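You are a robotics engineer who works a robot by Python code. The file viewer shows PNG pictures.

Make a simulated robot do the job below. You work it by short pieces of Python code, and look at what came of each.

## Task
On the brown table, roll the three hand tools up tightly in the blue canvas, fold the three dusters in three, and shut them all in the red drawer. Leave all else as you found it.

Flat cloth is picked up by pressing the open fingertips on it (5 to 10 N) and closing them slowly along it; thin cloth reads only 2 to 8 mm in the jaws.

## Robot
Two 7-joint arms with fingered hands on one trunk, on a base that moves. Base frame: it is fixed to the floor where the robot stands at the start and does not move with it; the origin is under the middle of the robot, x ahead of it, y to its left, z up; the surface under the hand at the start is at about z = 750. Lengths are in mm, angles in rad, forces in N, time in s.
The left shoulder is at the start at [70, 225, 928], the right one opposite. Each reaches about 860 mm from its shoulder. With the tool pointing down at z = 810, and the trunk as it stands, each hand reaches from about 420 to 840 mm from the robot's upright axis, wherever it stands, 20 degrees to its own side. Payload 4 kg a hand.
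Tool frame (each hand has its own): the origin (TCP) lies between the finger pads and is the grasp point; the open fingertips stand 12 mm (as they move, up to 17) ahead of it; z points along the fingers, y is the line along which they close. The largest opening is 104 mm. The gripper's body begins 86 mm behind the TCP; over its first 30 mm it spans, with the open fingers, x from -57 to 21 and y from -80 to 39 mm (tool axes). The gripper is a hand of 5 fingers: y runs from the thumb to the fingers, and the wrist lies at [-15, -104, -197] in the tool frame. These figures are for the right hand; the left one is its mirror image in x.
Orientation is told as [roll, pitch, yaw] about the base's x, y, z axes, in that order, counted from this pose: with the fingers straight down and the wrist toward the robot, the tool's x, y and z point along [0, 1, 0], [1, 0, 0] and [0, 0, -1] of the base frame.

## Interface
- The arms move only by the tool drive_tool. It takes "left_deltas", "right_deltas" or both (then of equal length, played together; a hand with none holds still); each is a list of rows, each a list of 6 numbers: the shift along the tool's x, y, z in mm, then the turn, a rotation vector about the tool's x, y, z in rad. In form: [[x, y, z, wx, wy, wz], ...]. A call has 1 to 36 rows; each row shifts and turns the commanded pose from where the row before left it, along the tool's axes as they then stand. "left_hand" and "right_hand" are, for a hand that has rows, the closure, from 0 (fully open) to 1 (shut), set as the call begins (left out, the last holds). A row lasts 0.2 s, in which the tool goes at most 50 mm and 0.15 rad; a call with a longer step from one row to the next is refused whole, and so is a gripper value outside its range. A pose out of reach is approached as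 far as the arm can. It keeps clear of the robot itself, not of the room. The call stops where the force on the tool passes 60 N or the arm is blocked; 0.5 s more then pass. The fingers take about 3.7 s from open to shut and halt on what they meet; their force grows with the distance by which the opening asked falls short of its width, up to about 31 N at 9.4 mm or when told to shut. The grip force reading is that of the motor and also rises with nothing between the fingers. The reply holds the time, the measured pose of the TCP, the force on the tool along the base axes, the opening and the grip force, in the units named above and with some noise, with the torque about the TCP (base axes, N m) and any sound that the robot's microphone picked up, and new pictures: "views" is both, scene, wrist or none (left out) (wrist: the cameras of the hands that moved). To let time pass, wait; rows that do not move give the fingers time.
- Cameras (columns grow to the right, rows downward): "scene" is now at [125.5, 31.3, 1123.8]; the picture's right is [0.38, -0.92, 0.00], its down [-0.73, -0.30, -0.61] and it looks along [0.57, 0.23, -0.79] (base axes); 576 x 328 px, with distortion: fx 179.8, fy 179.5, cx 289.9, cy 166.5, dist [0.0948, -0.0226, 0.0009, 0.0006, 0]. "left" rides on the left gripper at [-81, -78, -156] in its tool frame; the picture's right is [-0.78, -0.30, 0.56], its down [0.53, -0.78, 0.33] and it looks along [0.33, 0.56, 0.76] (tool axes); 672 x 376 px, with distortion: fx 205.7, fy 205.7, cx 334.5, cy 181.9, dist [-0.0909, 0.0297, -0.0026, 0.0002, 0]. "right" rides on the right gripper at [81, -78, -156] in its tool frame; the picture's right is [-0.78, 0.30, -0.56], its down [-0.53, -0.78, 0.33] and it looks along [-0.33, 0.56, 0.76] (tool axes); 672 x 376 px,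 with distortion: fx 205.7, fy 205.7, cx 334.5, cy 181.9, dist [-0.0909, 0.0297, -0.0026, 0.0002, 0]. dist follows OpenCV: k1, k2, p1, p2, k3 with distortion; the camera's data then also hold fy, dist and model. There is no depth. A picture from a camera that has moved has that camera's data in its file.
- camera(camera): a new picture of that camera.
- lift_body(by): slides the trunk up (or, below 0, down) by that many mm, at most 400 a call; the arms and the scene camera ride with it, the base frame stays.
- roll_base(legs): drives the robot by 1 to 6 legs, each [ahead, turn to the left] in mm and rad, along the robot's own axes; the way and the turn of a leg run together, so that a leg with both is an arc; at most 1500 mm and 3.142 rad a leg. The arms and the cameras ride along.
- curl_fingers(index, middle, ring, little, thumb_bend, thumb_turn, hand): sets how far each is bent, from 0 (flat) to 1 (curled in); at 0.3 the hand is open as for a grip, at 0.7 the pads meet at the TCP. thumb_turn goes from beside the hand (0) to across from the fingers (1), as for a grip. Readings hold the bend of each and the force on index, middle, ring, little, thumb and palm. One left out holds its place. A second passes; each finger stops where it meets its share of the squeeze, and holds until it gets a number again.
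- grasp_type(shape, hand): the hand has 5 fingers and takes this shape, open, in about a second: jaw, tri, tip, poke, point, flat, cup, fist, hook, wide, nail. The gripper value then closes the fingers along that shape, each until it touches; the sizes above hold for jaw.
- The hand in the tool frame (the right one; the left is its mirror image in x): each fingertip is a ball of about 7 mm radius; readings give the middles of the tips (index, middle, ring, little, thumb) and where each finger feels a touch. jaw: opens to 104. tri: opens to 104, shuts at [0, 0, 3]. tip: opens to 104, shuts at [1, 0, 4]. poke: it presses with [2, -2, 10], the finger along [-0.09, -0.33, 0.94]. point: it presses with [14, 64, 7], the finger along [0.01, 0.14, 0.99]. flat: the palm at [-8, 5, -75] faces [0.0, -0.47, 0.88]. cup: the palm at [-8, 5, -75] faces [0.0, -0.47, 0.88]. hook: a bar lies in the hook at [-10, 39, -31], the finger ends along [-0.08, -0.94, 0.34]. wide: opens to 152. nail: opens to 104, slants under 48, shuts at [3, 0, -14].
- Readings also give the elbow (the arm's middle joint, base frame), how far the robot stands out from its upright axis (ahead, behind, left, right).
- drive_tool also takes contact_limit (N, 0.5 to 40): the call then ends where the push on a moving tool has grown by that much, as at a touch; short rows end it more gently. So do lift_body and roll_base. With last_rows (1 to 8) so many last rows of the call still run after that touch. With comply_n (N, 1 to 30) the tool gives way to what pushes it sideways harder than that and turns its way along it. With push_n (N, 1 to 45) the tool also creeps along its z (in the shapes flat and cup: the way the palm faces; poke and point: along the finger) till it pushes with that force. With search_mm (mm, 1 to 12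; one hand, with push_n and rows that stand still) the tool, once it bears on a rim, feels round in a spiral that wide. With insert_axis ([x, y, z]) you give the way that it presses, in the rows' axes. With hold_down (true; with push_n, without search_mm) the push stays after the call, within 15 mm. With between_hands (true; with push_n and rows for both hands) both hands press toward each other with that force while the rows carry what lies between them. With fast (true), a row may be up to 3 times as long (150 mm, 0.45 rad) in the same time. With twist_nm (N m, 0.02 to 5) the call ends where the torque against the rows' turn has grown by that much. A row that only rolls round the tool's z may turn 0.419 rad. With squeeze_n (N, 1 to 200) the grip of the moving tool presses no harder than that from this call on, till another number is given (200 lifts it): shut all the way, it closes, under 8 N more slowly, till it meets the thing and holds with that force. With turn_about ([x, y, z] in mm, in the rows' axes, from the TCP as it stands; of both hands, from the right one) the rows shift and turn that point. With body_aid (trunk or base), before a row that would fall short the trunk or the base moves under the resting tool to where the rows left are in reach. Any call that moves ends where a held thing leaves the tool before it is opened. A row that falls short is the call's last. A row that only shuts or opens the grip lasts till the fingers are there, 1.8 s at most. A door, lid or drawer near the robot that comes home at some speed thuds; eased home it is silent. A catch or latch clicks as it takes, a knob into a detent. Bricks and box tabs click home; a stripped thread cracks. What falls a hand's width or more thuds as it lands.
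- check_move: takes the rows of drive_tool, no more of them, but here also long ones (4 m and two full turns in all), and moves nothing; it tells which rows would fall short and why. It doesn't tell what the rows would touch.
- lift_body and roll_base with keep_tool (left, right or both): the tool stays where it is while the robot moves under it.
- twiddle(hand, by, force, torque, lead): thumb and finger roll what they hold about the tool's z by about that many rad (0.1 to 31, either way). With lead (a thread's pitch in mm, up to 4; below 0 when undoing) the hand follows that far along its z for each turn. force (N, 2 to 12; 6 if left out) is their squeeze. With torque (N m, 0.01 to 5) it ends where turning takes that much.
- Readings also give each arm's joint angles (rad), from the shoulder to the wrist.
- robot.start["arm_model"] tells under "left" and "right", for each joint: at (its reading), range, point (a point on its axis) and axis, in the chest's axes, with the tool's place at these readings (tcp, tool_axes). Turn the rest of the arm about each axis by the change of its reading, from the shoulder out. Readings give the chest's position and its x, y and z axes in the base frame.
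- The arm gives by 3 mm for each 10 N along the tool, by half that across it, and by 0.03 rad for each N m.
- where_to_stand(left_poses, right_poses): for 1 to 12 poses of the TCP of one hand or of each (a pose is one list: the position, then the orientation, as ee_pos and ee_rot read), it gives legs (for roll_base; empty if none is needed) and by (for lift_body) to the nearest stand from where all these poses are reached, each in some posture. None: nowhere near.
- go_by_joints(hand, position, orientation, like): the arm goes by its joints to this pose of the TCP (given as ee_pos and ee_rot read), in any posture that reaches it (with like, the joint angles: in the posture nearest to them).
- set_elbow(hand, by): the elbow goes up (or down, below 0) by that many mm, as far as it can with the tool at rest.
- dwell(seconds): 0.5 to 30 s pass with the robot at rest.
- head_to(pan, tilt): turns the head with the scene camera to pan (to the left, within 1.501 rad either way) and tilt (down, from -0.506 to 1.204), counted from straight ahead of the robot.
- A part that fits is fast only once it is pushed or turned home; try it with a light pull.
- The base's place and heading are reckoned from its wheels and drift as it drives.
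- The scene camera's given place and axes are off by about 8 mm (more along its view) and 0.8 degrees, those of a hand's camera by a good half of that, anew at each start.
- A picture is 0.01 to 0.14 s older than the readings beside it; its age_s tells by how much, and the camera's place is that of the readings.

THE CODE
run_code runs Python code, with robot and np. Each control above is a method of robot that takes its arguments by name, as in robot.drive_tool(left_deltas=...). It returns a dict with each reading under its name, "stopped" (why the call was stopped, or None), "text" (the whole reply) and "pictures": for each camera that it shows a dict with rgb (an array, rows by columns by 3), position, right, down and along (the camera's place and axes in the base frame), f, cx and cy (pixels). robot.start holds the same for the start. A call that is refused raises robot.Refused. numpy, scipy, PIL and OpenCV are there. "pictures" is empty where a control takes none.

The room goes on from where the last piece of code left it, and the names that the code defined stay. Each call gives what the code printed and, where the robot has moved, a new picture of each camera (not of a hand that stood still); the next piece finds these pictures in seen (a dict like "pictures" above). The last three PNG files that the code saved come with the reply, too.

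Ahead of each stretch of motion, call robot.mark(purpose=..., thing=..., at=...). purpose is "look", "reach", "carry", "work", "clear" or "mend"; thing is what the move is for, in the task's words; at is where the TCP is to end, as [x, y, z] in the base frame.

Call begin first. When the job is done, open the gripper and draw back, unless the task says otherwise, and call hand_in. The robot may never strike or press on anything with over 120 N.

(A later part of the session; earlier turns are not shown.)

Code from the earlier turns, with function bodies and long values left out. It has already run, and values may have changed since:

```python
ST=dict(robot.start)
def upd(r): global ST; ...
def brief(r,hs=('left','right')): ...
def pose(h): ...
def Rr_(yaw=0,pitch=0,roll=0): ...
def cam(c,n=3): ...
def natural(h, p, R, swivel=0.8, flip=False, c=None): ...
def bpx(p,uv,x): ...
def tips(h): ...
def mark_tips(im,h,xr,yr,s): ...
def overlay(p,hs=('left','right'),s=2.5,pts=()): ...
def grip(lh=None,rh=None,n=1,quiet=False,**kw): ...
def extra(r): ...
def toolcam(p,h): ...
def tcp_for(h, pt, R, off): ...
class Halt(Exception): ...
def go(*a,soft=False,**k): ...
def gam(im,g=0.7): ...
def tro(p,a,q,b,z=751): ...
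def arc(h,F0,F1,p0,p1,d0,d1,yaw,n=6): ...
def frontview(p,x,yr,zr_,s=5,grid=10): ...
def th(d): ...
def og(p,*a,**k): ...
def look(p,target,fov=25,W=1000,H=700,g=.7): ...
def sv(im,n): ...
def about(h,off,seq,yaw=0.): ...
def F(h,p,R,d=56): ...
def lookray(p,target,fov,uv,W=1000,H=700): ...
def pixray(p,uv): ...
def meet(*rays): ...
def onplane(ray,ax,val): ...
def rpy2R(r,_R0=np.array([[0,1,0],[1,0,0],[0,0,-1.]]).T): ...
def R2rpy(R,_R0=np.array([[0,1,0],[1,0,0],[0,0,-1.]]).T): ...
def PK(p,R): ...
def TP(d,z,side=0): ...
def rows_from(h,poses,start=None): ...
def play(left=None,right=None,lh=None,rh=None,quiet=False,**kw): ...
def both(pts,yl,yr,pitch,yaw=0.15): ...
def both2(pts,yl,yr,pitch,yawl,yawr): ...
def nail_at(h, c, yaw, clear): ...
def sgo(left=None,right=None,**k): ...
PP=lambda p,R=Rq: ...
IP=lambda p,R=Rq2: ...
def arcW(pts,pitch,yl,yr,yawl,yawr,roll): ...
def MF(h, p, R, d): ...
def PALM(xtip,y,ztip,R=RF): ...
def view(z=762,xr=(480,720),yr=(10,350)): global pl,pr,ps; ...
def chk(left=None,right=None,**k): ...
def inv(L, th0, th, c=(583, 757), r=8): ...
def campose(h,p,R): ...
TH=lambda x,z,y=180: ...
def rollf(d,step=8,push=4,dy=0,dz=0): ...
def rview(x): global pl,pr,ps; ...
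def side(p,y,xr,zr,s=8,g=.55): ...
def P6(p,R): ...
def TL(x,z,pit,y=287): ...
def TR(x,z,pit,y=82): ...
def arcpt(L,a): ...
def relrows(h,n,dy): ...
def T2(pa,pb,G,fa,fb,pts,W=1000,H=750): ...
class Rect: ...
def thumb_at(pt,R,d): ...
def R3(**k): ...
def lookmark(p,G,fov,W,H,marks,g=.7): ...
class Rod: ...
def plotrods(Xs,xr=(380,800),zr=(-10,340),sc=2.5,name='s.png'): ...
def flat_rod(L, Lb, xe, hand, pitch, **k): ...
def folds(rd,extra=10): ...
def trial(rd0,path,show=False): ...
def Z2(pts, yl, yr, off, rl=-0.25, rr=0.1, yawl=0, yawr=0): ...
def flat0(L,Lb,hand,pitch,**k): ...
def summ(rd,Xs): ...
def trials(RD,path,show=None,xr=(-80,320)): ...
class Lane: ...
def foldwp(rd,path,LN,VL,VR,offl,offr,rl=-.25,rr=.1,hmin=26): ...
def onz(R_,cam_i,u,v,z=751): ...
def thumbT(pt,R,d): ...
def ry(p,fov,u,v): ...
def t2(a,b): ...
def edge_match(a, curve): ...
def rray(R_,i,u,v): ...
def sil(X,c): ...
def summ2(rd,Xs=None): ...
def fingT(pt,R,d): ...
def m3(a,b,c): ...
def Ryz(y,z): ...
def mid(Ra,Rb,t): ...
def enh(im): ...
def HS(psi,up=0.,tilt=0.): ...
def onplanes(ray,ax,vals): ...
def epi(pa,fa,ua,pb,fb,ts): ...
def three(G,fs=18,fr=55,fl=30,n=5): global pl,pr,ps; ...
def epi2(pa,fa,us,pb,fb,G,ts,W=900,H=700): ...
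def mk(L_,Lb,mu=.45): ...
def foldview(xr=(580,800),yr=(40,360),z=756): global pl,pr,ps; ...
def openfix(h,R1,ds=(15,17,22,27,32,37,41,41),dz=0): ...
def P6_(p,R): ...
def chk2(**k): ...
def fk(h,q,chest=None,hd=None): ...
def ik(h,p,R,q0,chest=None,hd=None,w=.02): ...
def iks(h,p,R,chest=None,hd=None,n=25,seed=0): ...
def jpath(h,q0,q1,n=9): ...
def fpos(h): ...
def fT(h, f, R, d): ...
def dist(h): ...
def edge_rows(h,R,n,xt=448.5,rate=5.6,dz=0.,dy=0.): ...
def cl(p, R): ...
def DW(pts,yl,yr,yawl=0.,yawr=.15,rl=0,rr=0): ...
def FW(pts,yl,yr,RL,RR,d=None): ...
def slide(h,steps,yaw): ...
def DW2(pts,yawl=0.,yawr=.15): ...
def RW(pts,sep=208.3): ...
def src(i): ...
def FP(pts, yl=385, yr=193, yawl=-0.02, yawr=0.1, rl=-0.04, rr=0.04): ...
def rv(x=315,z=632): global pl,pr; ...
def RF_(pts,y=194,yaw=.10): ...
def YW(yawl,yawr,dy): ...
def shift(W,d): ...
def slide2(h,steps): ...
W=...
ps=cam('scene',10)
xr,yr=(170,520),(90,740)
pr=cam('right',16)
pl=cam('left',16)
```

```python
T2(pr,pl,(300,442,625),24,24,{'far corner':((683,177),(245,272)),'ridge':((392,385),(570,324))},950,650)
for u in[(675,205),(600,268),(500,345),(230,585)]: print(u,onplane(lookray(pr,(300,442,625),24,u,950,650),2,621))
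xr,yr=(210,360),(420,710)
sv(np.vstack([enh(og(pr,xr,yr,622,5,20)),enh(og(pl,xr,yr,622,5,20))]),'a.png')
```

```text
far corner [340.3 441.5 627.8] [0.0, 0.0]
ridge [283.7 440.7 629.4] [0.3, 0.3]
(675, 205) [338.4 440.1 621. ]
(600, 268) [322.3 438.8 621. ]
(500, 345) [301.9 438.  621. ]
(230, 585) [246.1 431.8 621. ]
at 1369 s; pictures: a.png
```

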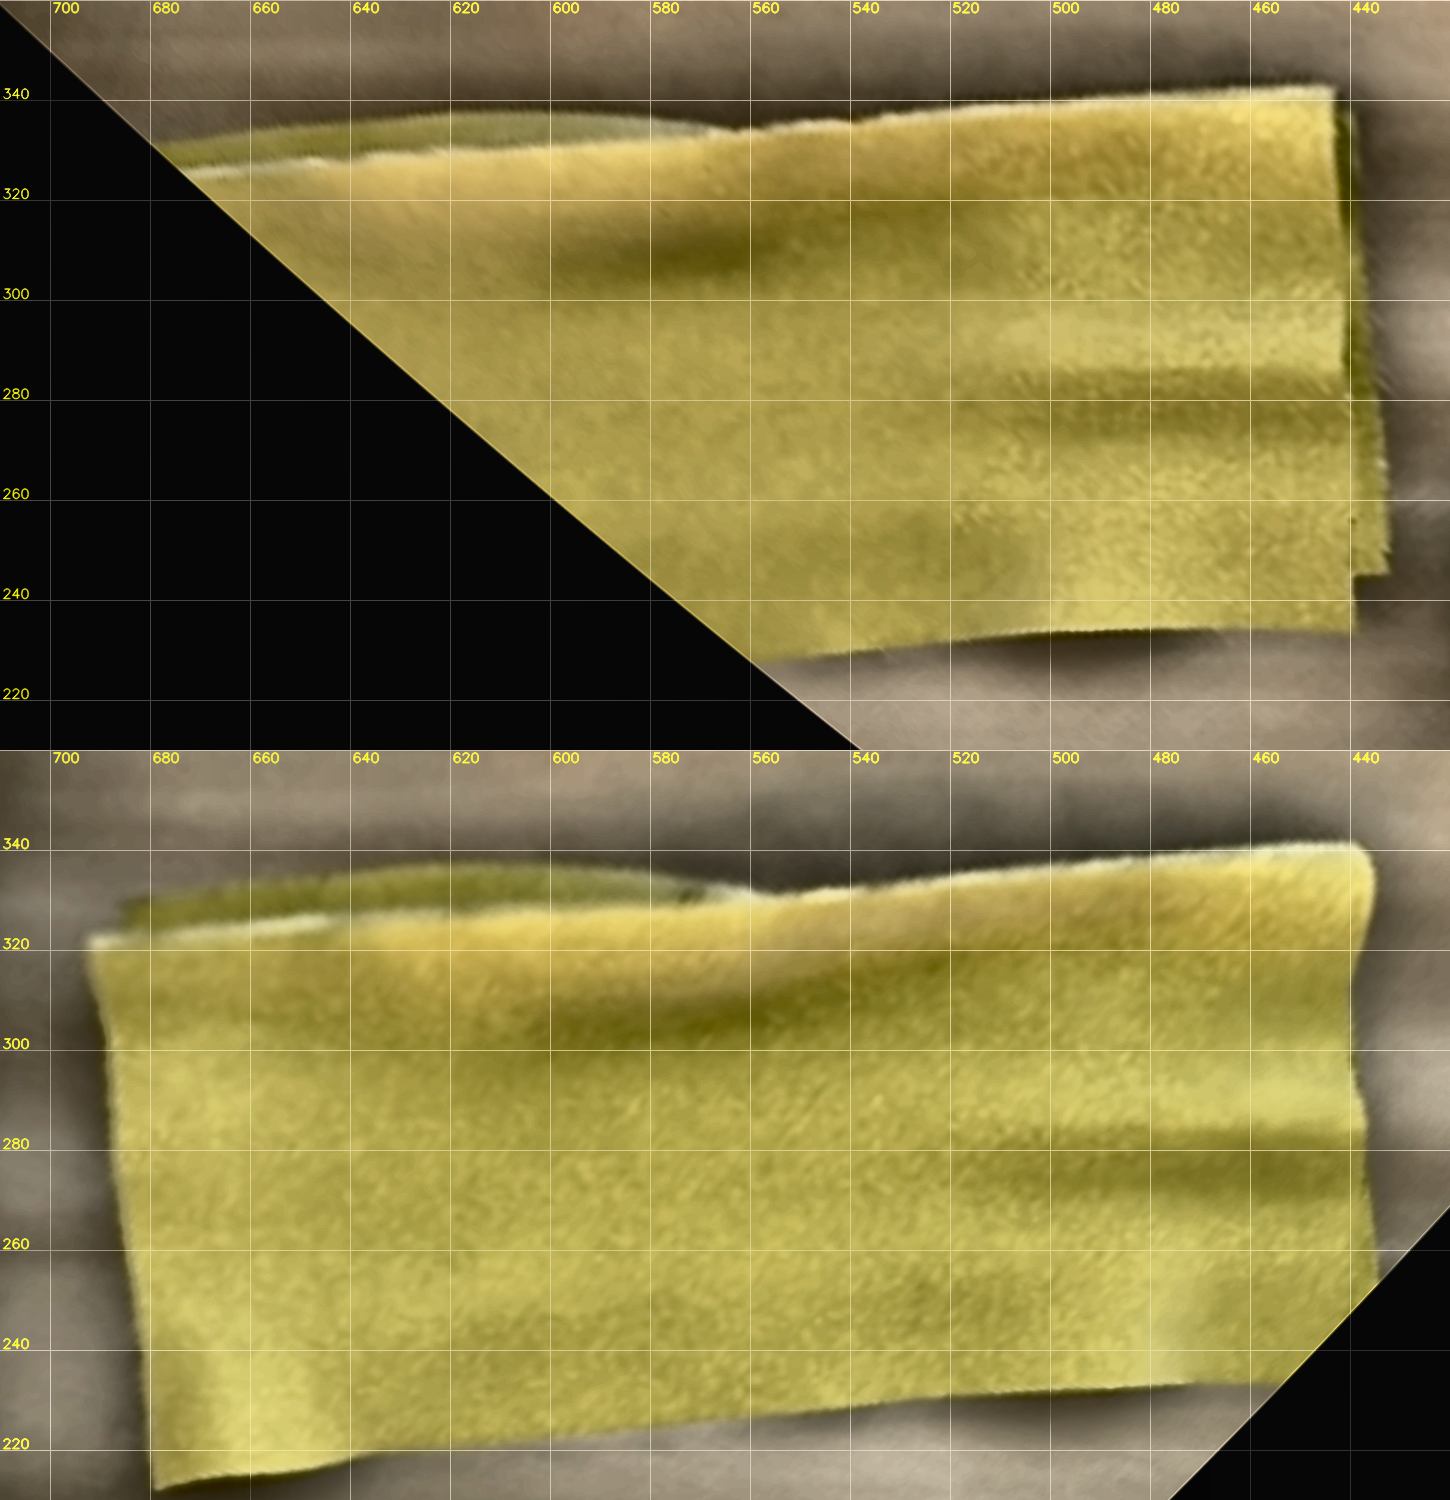

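```python
robot.mark(purpose='reach',thing='red drawer',at=[145,310,692])
r=upd(robot.roll_base(legs=[[-75,0]]));brief(r);extra(r);print(ST['robot x, y, heading'],ST['right_elbow'],ST['left_elbow'])
ps=cam('scene',6);sv(og(ps,(60,520),(60,780),726,2,50),'a.png')
for yw,pt,y,ym in((0,-1.0,305,200),(.3,-.9,305,200),(.5,-.8,305,200),(.3,-.9,290,150),(.6,-.7,300,170)):
    R=Rr_(yw,pt,0)
    W=[((200,ym+40,790),Rr_(.2,-.2,0)),((135,ym,775),Rr_((yw+.3)/2,-.5,0)),((120,(y+ym)/2,705),R),((130,y,692),R),((150,y,692),R),((448,y,692),R)]
    print(yw,pt,y,ym,chk2(right=W,v=30))
```

```text
t=1370.0 stop=None
  left p=[264.1, 686.5, 810.3] rot=[0.0, 0.002, -0.002] F=[1.7, -0.1, -0.2] w=56.7 g=0.0 ff=[0.0, 0.1, 0.1, 0.0, 0.1, 0.1]
  right p=[259.3, 286.4, 800.0] rot=[-0.002, 0.0, 0.15] F=[-0.5, -2.4, 0.1] w=46.2 g=0.0 ff=[0.0, 0.0, 0.1, 0.0, 0.0, 0.0]
   >> stops so far: 2
[-133.6, 405.8, 0.034] [126.0, -53.0, 997.0] [-6.0, 952.0, 1081.0]
0 -1.0 305 200 30 right hand would fall short: row 3, 4, 5, 6, 7, 8 (row 3: joint 4 at its end (1 is at the shoulder); short by 23.0 mm and 0.07 rad; another posture of the arm reaches the last pose
0.3 -0.9 305 200 28 right hand would fall short: row 3, 4, 5, 6, 7, 8 (row 3: joint 4 at its end (1 is at the shoulder); short by 24.0 mm and 0.07 rad; another posture of the arm reaches the last pose
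0.5 -0.8 305 200 28 right hand would fall short: row 3, 4, 5, 6, 7, 8 (row 3: joint 4 at its end (1 is at the shoulder); short by 23.0 mm and 0.07 rad; another posture of the arm reaches the last pose
0.3 -0.9 290 150 32 right hand would fall short: row 3, 4, 5, 6, 7, 8, 9, 10 (row 3: joint 4 at its end (1 is at the shoulder); short by 7.0 mm and 0.017 rad; another posture of the arm reaches the last pose
0.6 -0.7 300 170 31 right hand would fall short: row 3, 4, 5, 6, 7, 8, 9, 10 (row 3: joint 4 at its end (1 is at the shoulder); short by 16.0 mm and 0.035 rad; another posture of the arm reaches the last pose
at 1370 s; pictures: scene, right, left, a.png
```

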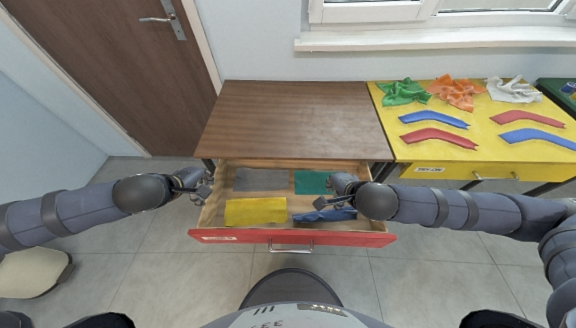

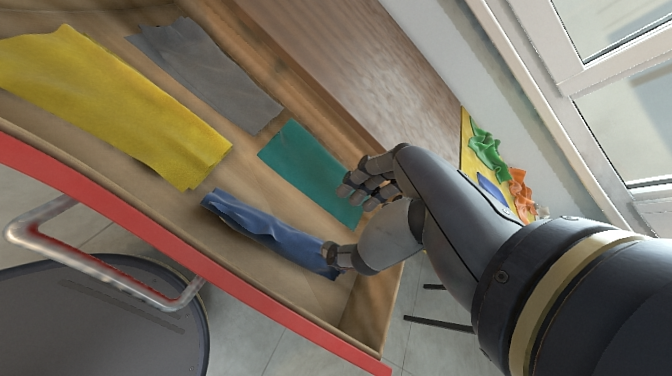

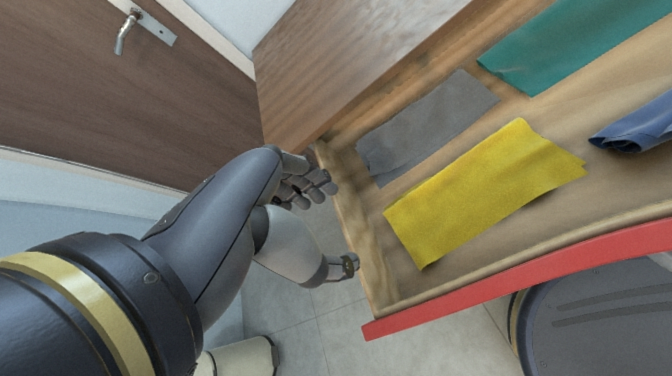

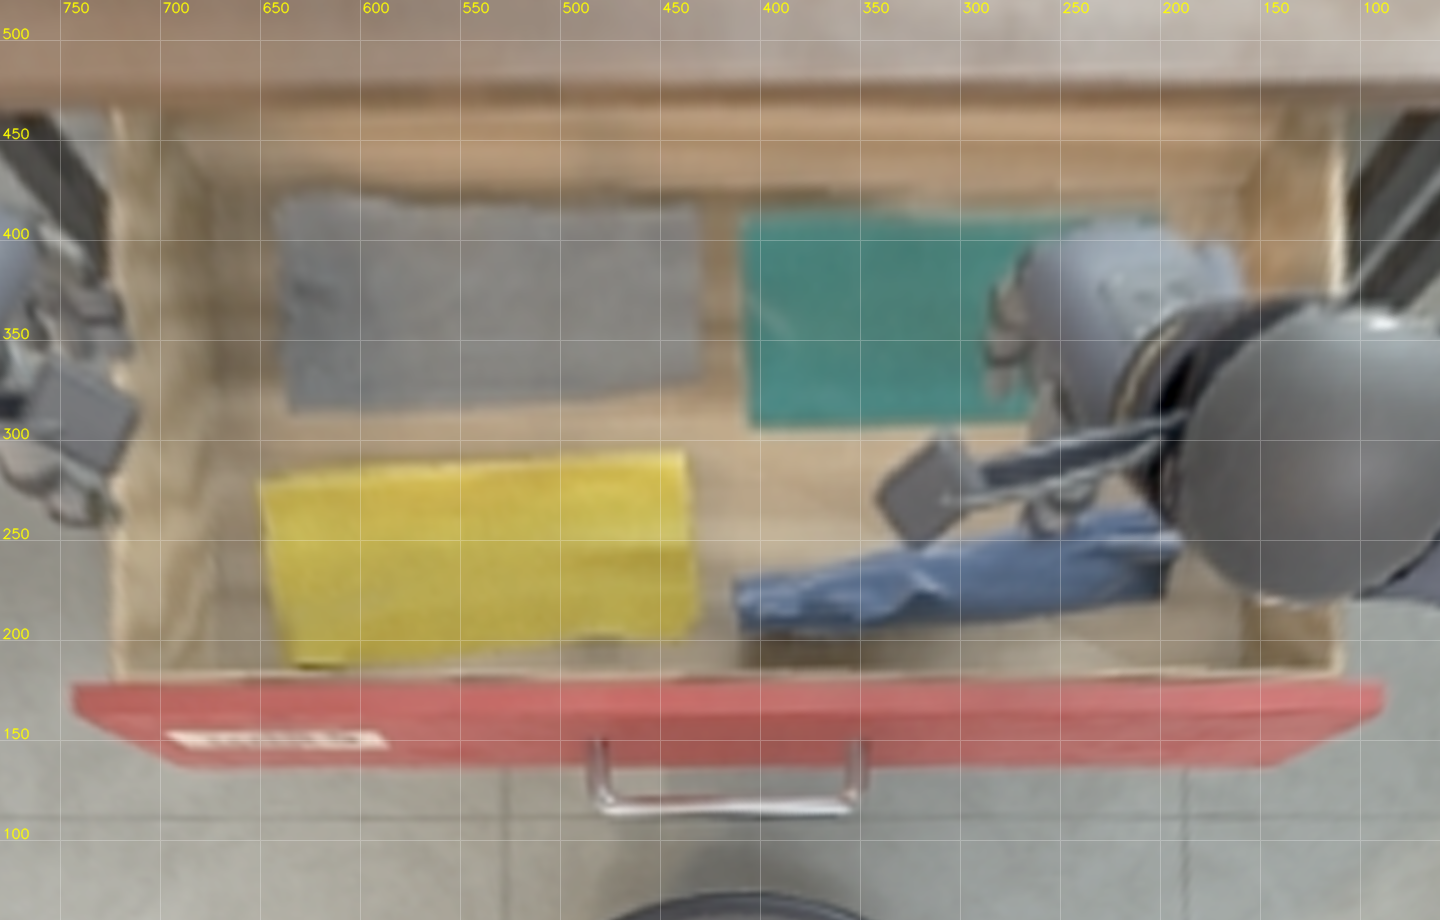

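```python
def PW(yw,pt,y,ym,p1,z1=760):
    R=Rr_(yw,pt,0)
    return [((245,(286+ym)/2,z1+10),Rr_(.15,p1*.55,0)),((185,ym,z1),Rr_((yw+.15)/2,p1,0)),((138,(y+ym)/2,z1-10),R),((132,y,705),R),((140,y,692),R)]
for a_ in[(.2,-1.0,300,290,-.8),(.2,-1.0,300,270,-.9),(.3,-1.0,300,250,-.9),(.2,-1.1,300,300,-1.),(.3,-.9,300,300,-.8),(.3,-1.,280,230,-.9)]:
    W=PW(*a_);print(a_,chk2(right=W+[((450,a_[2],692),W[-1][1])],v=30))
```

```text
(0.2, -1.0, 300, 290, -0.8) 32 every row is in reach
(0.2, -1.0, 300, 270, -0.9) 33 every row is in reach
(0.3, -1.0, 300, 250, -0.9) 33 every row is in reach
(0.2, -1.1, 300, 300, -1.0) 34 every row is in reach
(0.3, -0.9, 300, 300, -0.8) 31 every row is in reach
(0.3, -1.0, 280, 230, -0.9) 33 every row is in reach
at 1370 s; pictures: scene
```

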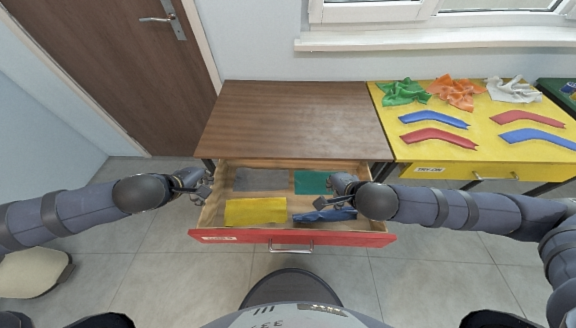

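```python
W=PW(.2,-1.0,300,290,-.8,770)
r=sgo(right=W,v=22,rh=.9)
print(ST['right_elbow'],tips('right').round(1))
```

```text
t=1374.8 stop=None
  right p=[141.1, 300.1, 691.6] rot=[-0.002, -0.998, 0.203] F=[-3.4, -1.8, -2.3] w=9.6 g=0.0 ff=[0.0, 0.1, 0.0, 0.0, 0.1, 0.0]
   >> stops so far: 2
[1.0, -9.0, 878.0] [[150.4 308.  699.1]
 [152.9 291.2 700.3]
 [155.4 275.4 701.6]
 [147.4 258.7 711.8]
 [137.2 299.4 680. ]]
at 1375 s; pictures: scene, right
```

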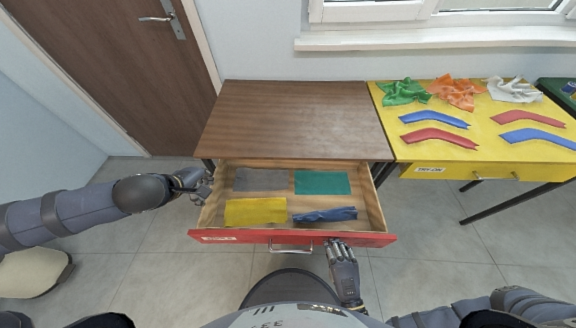

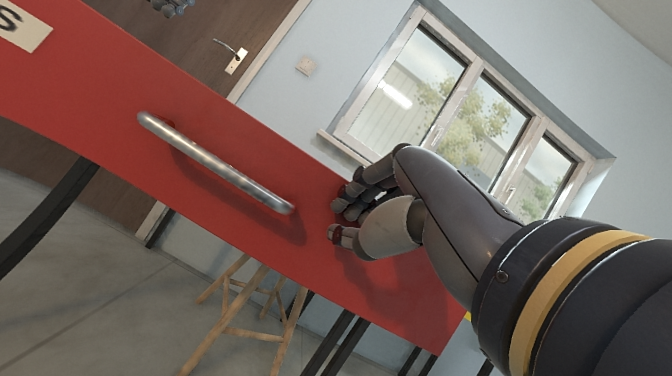

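```python
robot.mark(purpose='work',thing='red drawer',at=[441,300,692])
p,R=pose('right')
steps=[1.5,2.5,4,6,8,10]+[11]*18+[9,7,5,3,2]
xs=np.cumsum(steps);print(len(xs),xs[-1])
R1=Rr_(.12,-1.,0)
r=play(right=[(p+[x,0,0],mid(R,R1,min(1,x/80))) for x in xs])
print(ST['right_elbow'],tips('right').round(1)[:3])
ps=cam('scene',10)
sv(np.vstack([look(ps,(480,420,680),50,1400,520,.7),enh(look(ps,(520,300,640),24,1400,420,.6))]),'a.png')
```

```text
29 256.0
t=1381.1 stop=None
  right p=[394.2, 301.2, 691.1] rot=[0.0, -1.002, 0.122] F=[-6.8, -1.4, 0.2] w=9.3 g=0.1 ff=[0.1, 4.7, 0.1, 0.0, 0.0, 0.0]
   >> right_touch: [-, [-12.4, 31.4, 0.5], -, -, -]
   >> stops so far: 2
[99.0, 23.0, 896.0] [[404.  308.4 698.7]
 [405.4 291.5 699.4]
 [405.4 274.3 701.5]]
at 1381 s; pictures: scene, right, a.png
```

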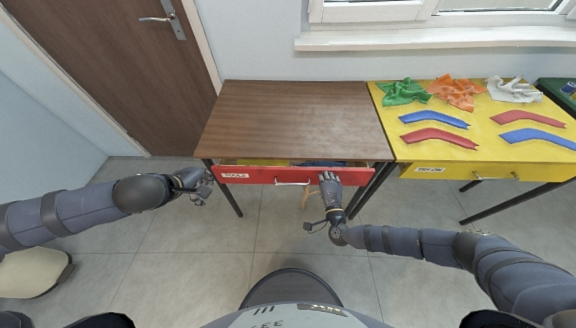

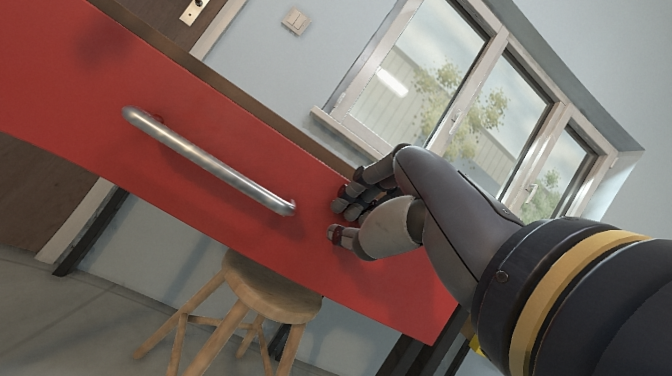

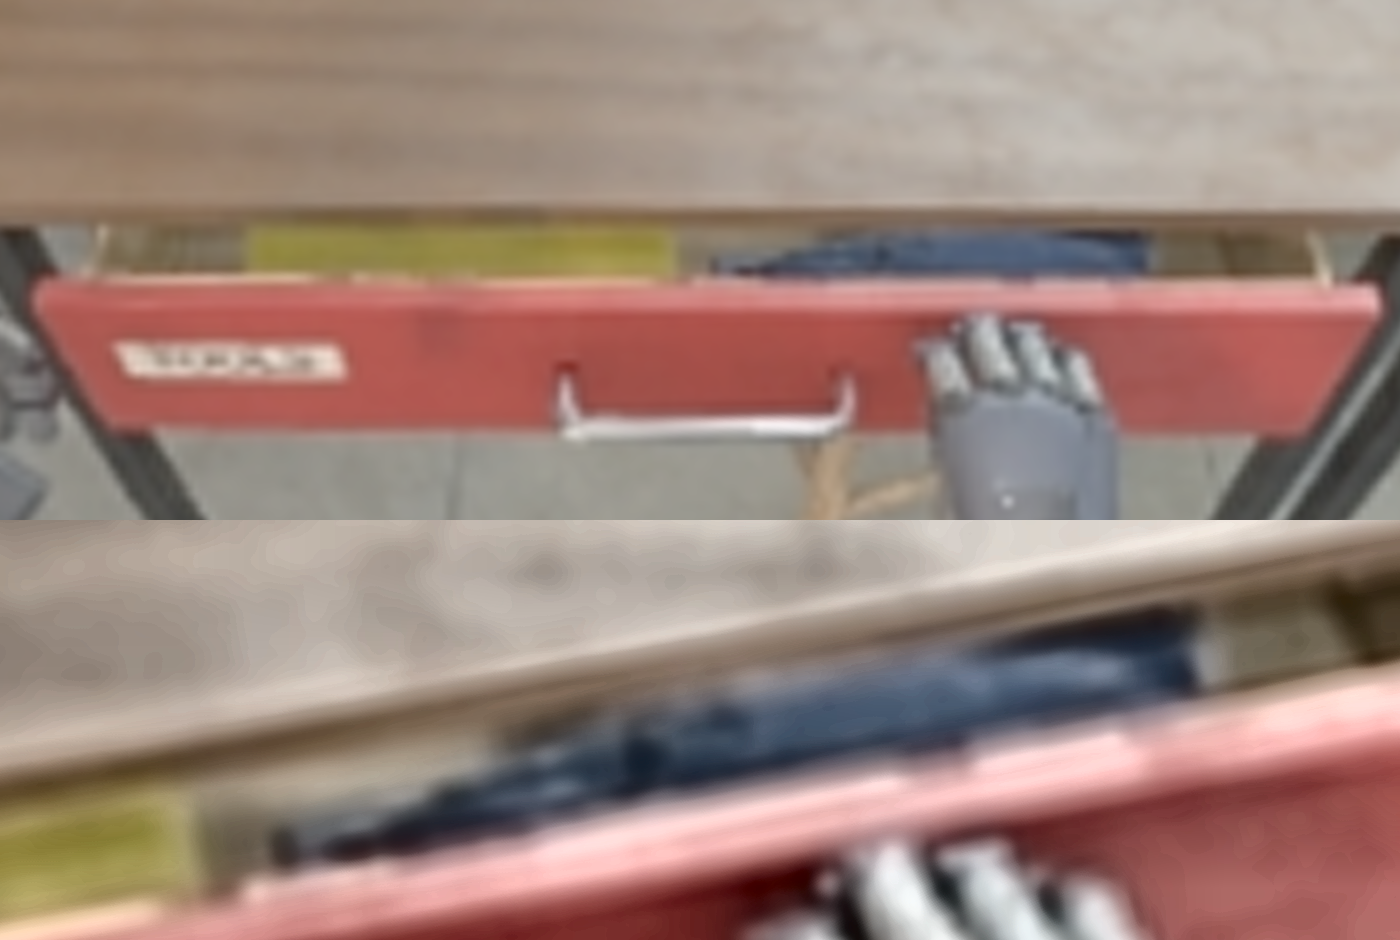

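```python
print(pose('right'))
```

```text
(array([394.2, 301.2, 691.1]), array([[-1.21697584e-01,  5.34614856e-01,  8.36287423e-01],
       [ 9.92567226e-01,  6.55485438e-02,  1.02536288e-01],
       [-6.93889390e-18,  8.42549906e-01, -5.38618284e-01]]))
at 1381 s; pictures: none, as the robot has not moved
```

```python
p,R=pose('right')
robot.mark(purpose='work',thing='red drawer',at=[float(p[0]+50),float(p[1]),float(p[2])])
r=go(right=[(p+np.array([55,0,0]),R)],v=4,contact_limit=8)
print(r['text'][:1500])
print(pose('right')[0])
```

```text
t=1384.8 stop=stopped in row 16 (right hand): the force on the tool changed by as much as was asked; the commanded pose now lies on the row's line, as far along as the tool got
  right p=[443.9, 300.1, 691.7] rot=[0.0, -1.004, 0.12] F=[-4.4, -4.3, 1.7] w=8.7 g=0.1 ff=[0.0, 4.3, 0.1, 0.0, 0.0, 0.0]
  heard: thud
   >> right_touch: [-, [-11.9, 29.7, 0.5], -, -, -]
   >> heard: thud
   >> stops so far: 2
time_s: 1384.8
left_ee_pos: [264.6, 686.5, 809.8]
left_ee_rot: [0.0, 0.003, -0.002]
left_contact_force: [0.4, -1.6, 1.0]
left_wrist_torque: [0.24, 0.13, 0.07]
left_gripper_width: 56.7
left_grasp_force: 0.1
left_shape: jaw
left_bend: [0.48, 0.48, 0.48, 0.47, 0.49, 1.0]
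left_finger forces: [0.1, 0.0, 0.0, 0.0, 0.0, 0.0]
left_fingertips: [[-6.0, 36.0, 4.4], [10.9, 36.1, 4.5], [28.6, 36.9, 0.0], [42.6, 40.1, -12.0], [-0.5, -36.3, 3.2]]
left_joint angles: [0.841, 1.339, -1.346, 2.381, 0.476, -1.087, 1.262]
left_elbow: [-6.0, 952.0, 1081.0]
right_ee_pos: [443.9, 300.1, 691.7]
right_ee_rot: [0.0, -1.004, 0.12]
right_contact_force: [-4.4, -4.3, 1.7]
right_wrist_torque: [0.17, 0.3, 0.69]
right_gripper_width: 8.7
right_grasp_force: 0.1
right_shape: jaw
right_bend: [0.66, 0.67, 0.66, 0.66, 0.67, 1.0]
right_finger forces: [0.0, 4.3, 0.1, 0.0, 0.0, 0.0]
right_fingertips: [[5.9, 12.1, 4.9], [-10.9, 11.3, 4.1], [-28.0, 13.0, -0.5], [-41.8, 15.8, -12.7], [-0.3, -13.7, 3.0]]
right_touch: [-, [-11.9, 29.7, 0.5], -, -, -]
right_joint angles: [0.62, 0.534, -1.635, 1.374, -1.206, -1.21, 2.279]
right_elbow: [119.0, 38.0, 901.0]
right joints allow a turn about the tool's z of: [2.618, -2.269]
trunk travel left (down, up): [-636.0, 304.0]
robot x, y, heading: [-133.6, 405.8, 0.034]
stands out: [590.0, 270.0, 610.0, 450.0]
chest position: [-133.0, 406.4, 1141.2]
chest axes: [[0.9995, 0.0319, 0.0005], [-0.0319, 0.9995, 0.0], [-0.0005, 0.0, 1.0]]
head pan, tilt: [0.0, 0.951]
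heard: thud
stops so far: 2
[443.9 300.1 691.7]
at 1385 s; pictures: scene, right
```

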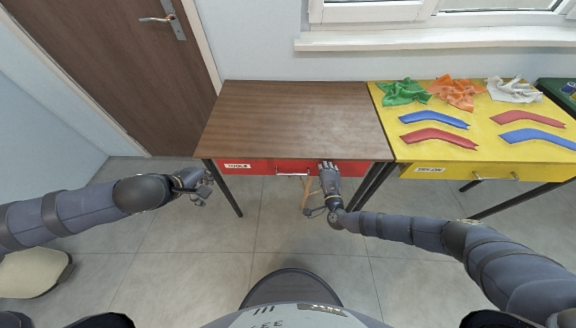

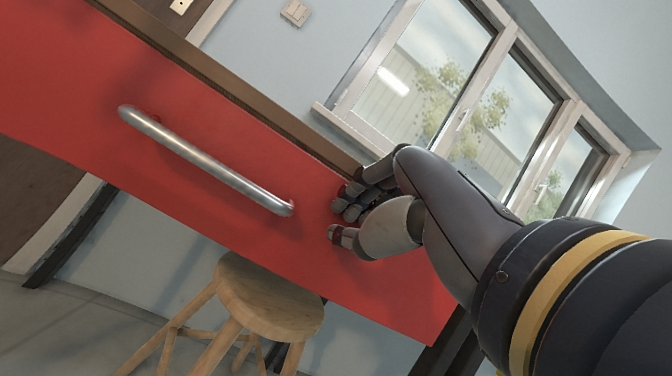

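```python
p,R=pose('right')
print(p+R@np.array([-11.9,29.7,0.5]))
from PIL import Image
s=cam('scene',4); w=cam('right',4)
Image.fromarray(np.uint8(np.clip(s['rgb'],0,255))[130:230,180:420]).resize((1440,600),Image.LANCZOS).save('a.png')
Image.fromarray(np.uint8(np.clip(w['rgb'],0,255))[0:376,0:480]).resize((1200,940),Image.LANCZOS).save('b.png')
Image.fromarray(np.uint8(robot.start['pictures']['scene']['rgb'])).resize((1152,656),Image.LANCZOS).save('c.png')
```

```text
[461.57555836 290.24511    716.48721   ]
at 1385 s; pictures: a.png, b.png, c.png
```

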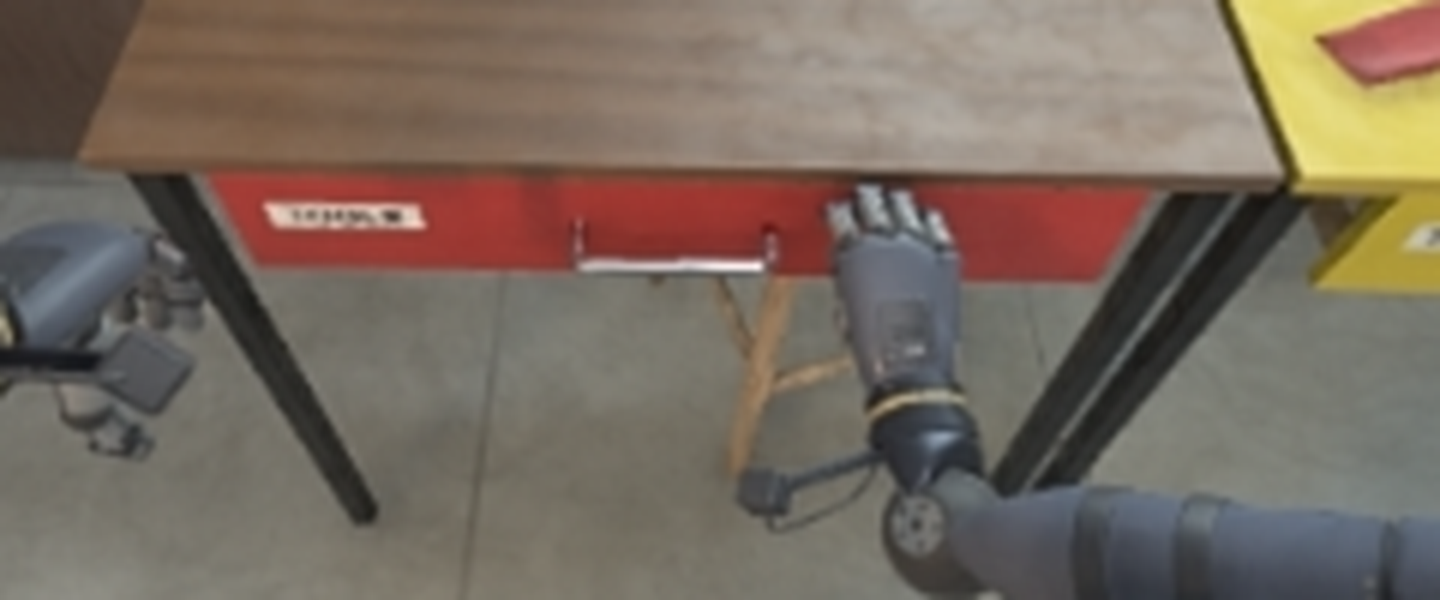

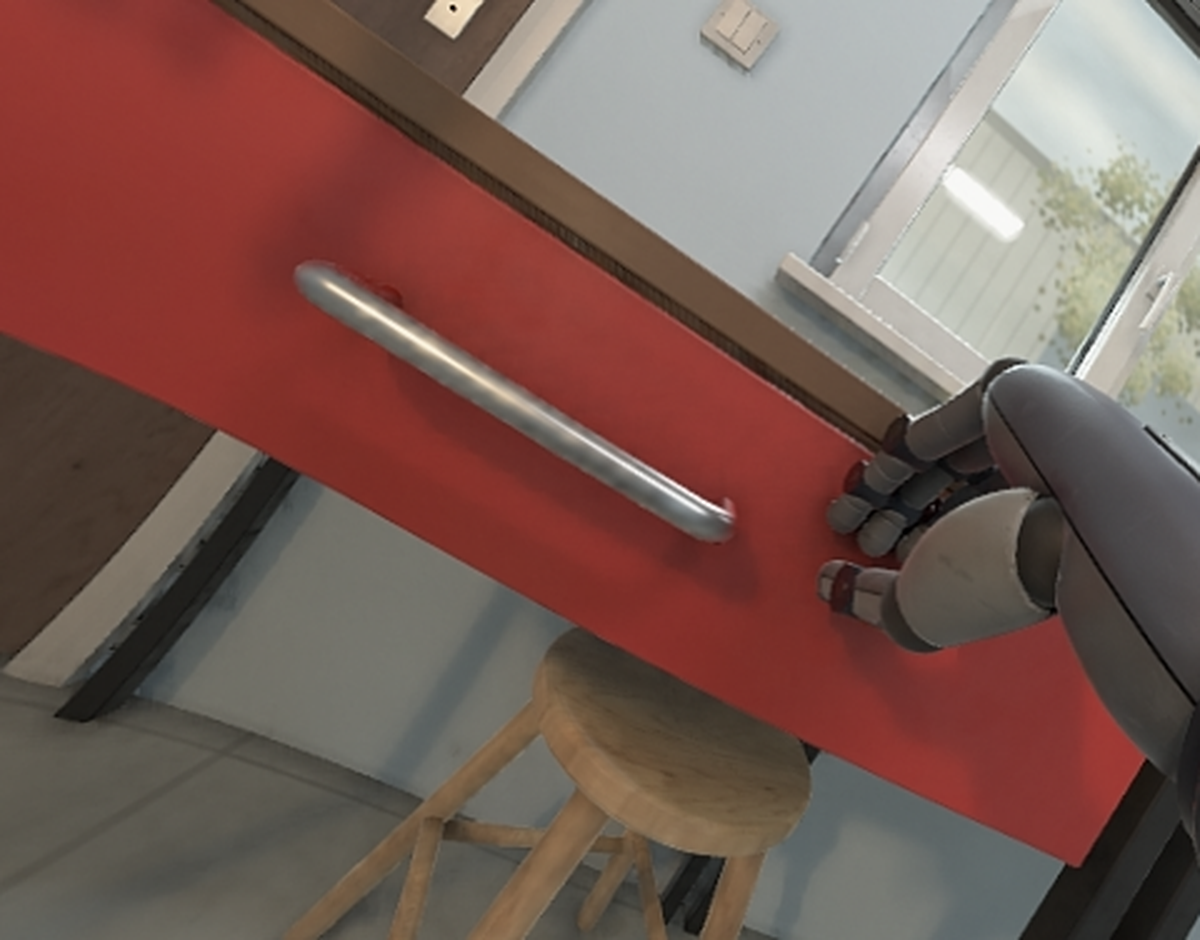

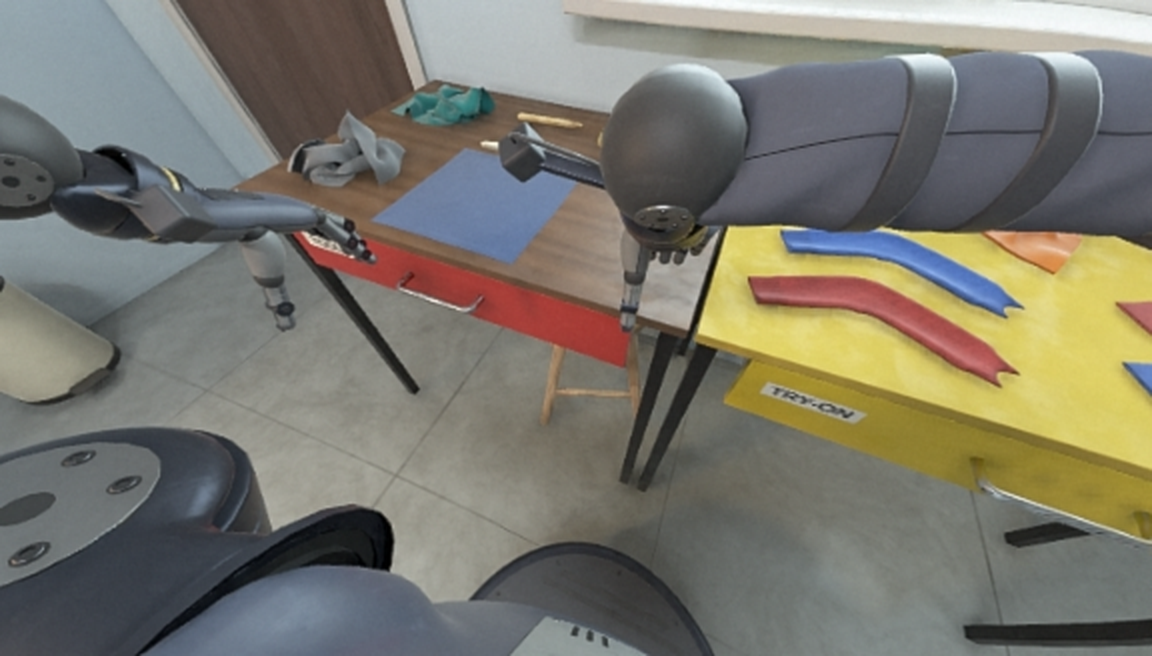

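```python
p,R=pose('right'); pl,Rl=pose('left')
tgt=np.array([300.,280.,700.])
robot.mark(purpose='clear',thing='red drawer',at=tgt.tolist())
r=go(right=[(tgt,R)],left=[(pl,Rl)],v=12,rh=0,lh=0,hold=4,squeeze_n=200)
print(r['text'][:900])
```

```text
t=1388.6 stop=None
  left p=[265.1, 686.6, 809.7] rot=[0.0, 0.003, 0.0] F=[1.9, 0.2, 0.3] w=96.4 g=0.1 ff=[0.0, 0.1, 0.1, 0.0, 0.0, 0.1]
  right p=[301.9, 279.7, 698.6] rot=[0.0, -1.0, 0.122] F=[0.4, -3.5, 0.2] w=96.4 g=0.0 ff=[0.1, 0.0, 0.1, 0.1, 0.0, 0.0]
   >> left_mean force: [1.89, 0.2, 0.31]
   >> right_mean force: [0.16, -3.34, 0.15]
   >> stops so far: 2
time_s: 1388.6
left_ee_pos: [265.1, 686.6, 809.7]
left_ee_rot: [0.0, 0.003, 0.0]
left_contact_force: [1.9, 0.2, 0.3]
left_mean force: [1.89, 0.2, 0.31]
left_wrist_torque: [0.11, 0.32, -0.1]
left_gripper_width: 96.4
left_grasp_force: 0.1
left_shape: jaw
left_bend: [0.31, 0.3, 0.3, 0.3, 0.35, 0.97]
left_finger forces: [0.0, 0.1, 0.1, 0.0, 0.0, 0.1]
left_fingertips: [[-5.6, 56.4, 3.2], [11.2, 58.5, 4.0], [28.1, 58.4, -0.8], [42.6, 57.3, -19.5], [0.4, -58.7, 1.5]]
left_joint angles: [0.841, 1.339, -1.346, 2.381, 0.476, -1.087, 1.262]
left_elbow: [-6.0, 952.0, 1081.0]
right_ee_pos: [301.9, 279.7, 698.6]
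right_ee_rot: [0.0, -1.0, 0.122]
right_contact_force: [0.4, -3.5, 0.2]
right_mean force: [0.16, -3.34, 0.15]
right_wrist_torque: [0.29, 0.26, 0.57]
right_gripper_width: 96.4
right_grasp_force: 0.0
right_shape: jaw
right_bend: [0.31, 0.3, 0.3, 0.3, 0.33, 0.97]
right_finger forces: [0.1, 0.0, 0.
at 1389 s; pictures: scene, right, left
```

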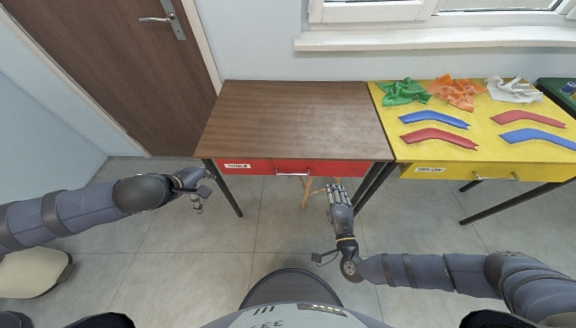

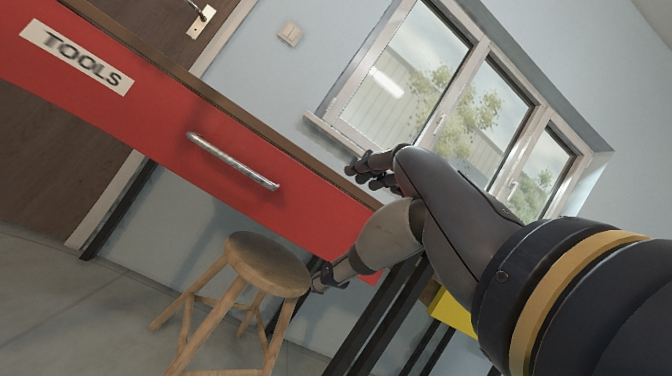

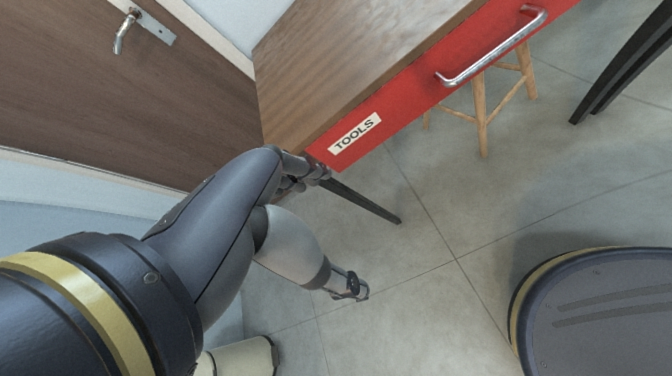

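Request:
hand_in()

```text
Handed in.
```

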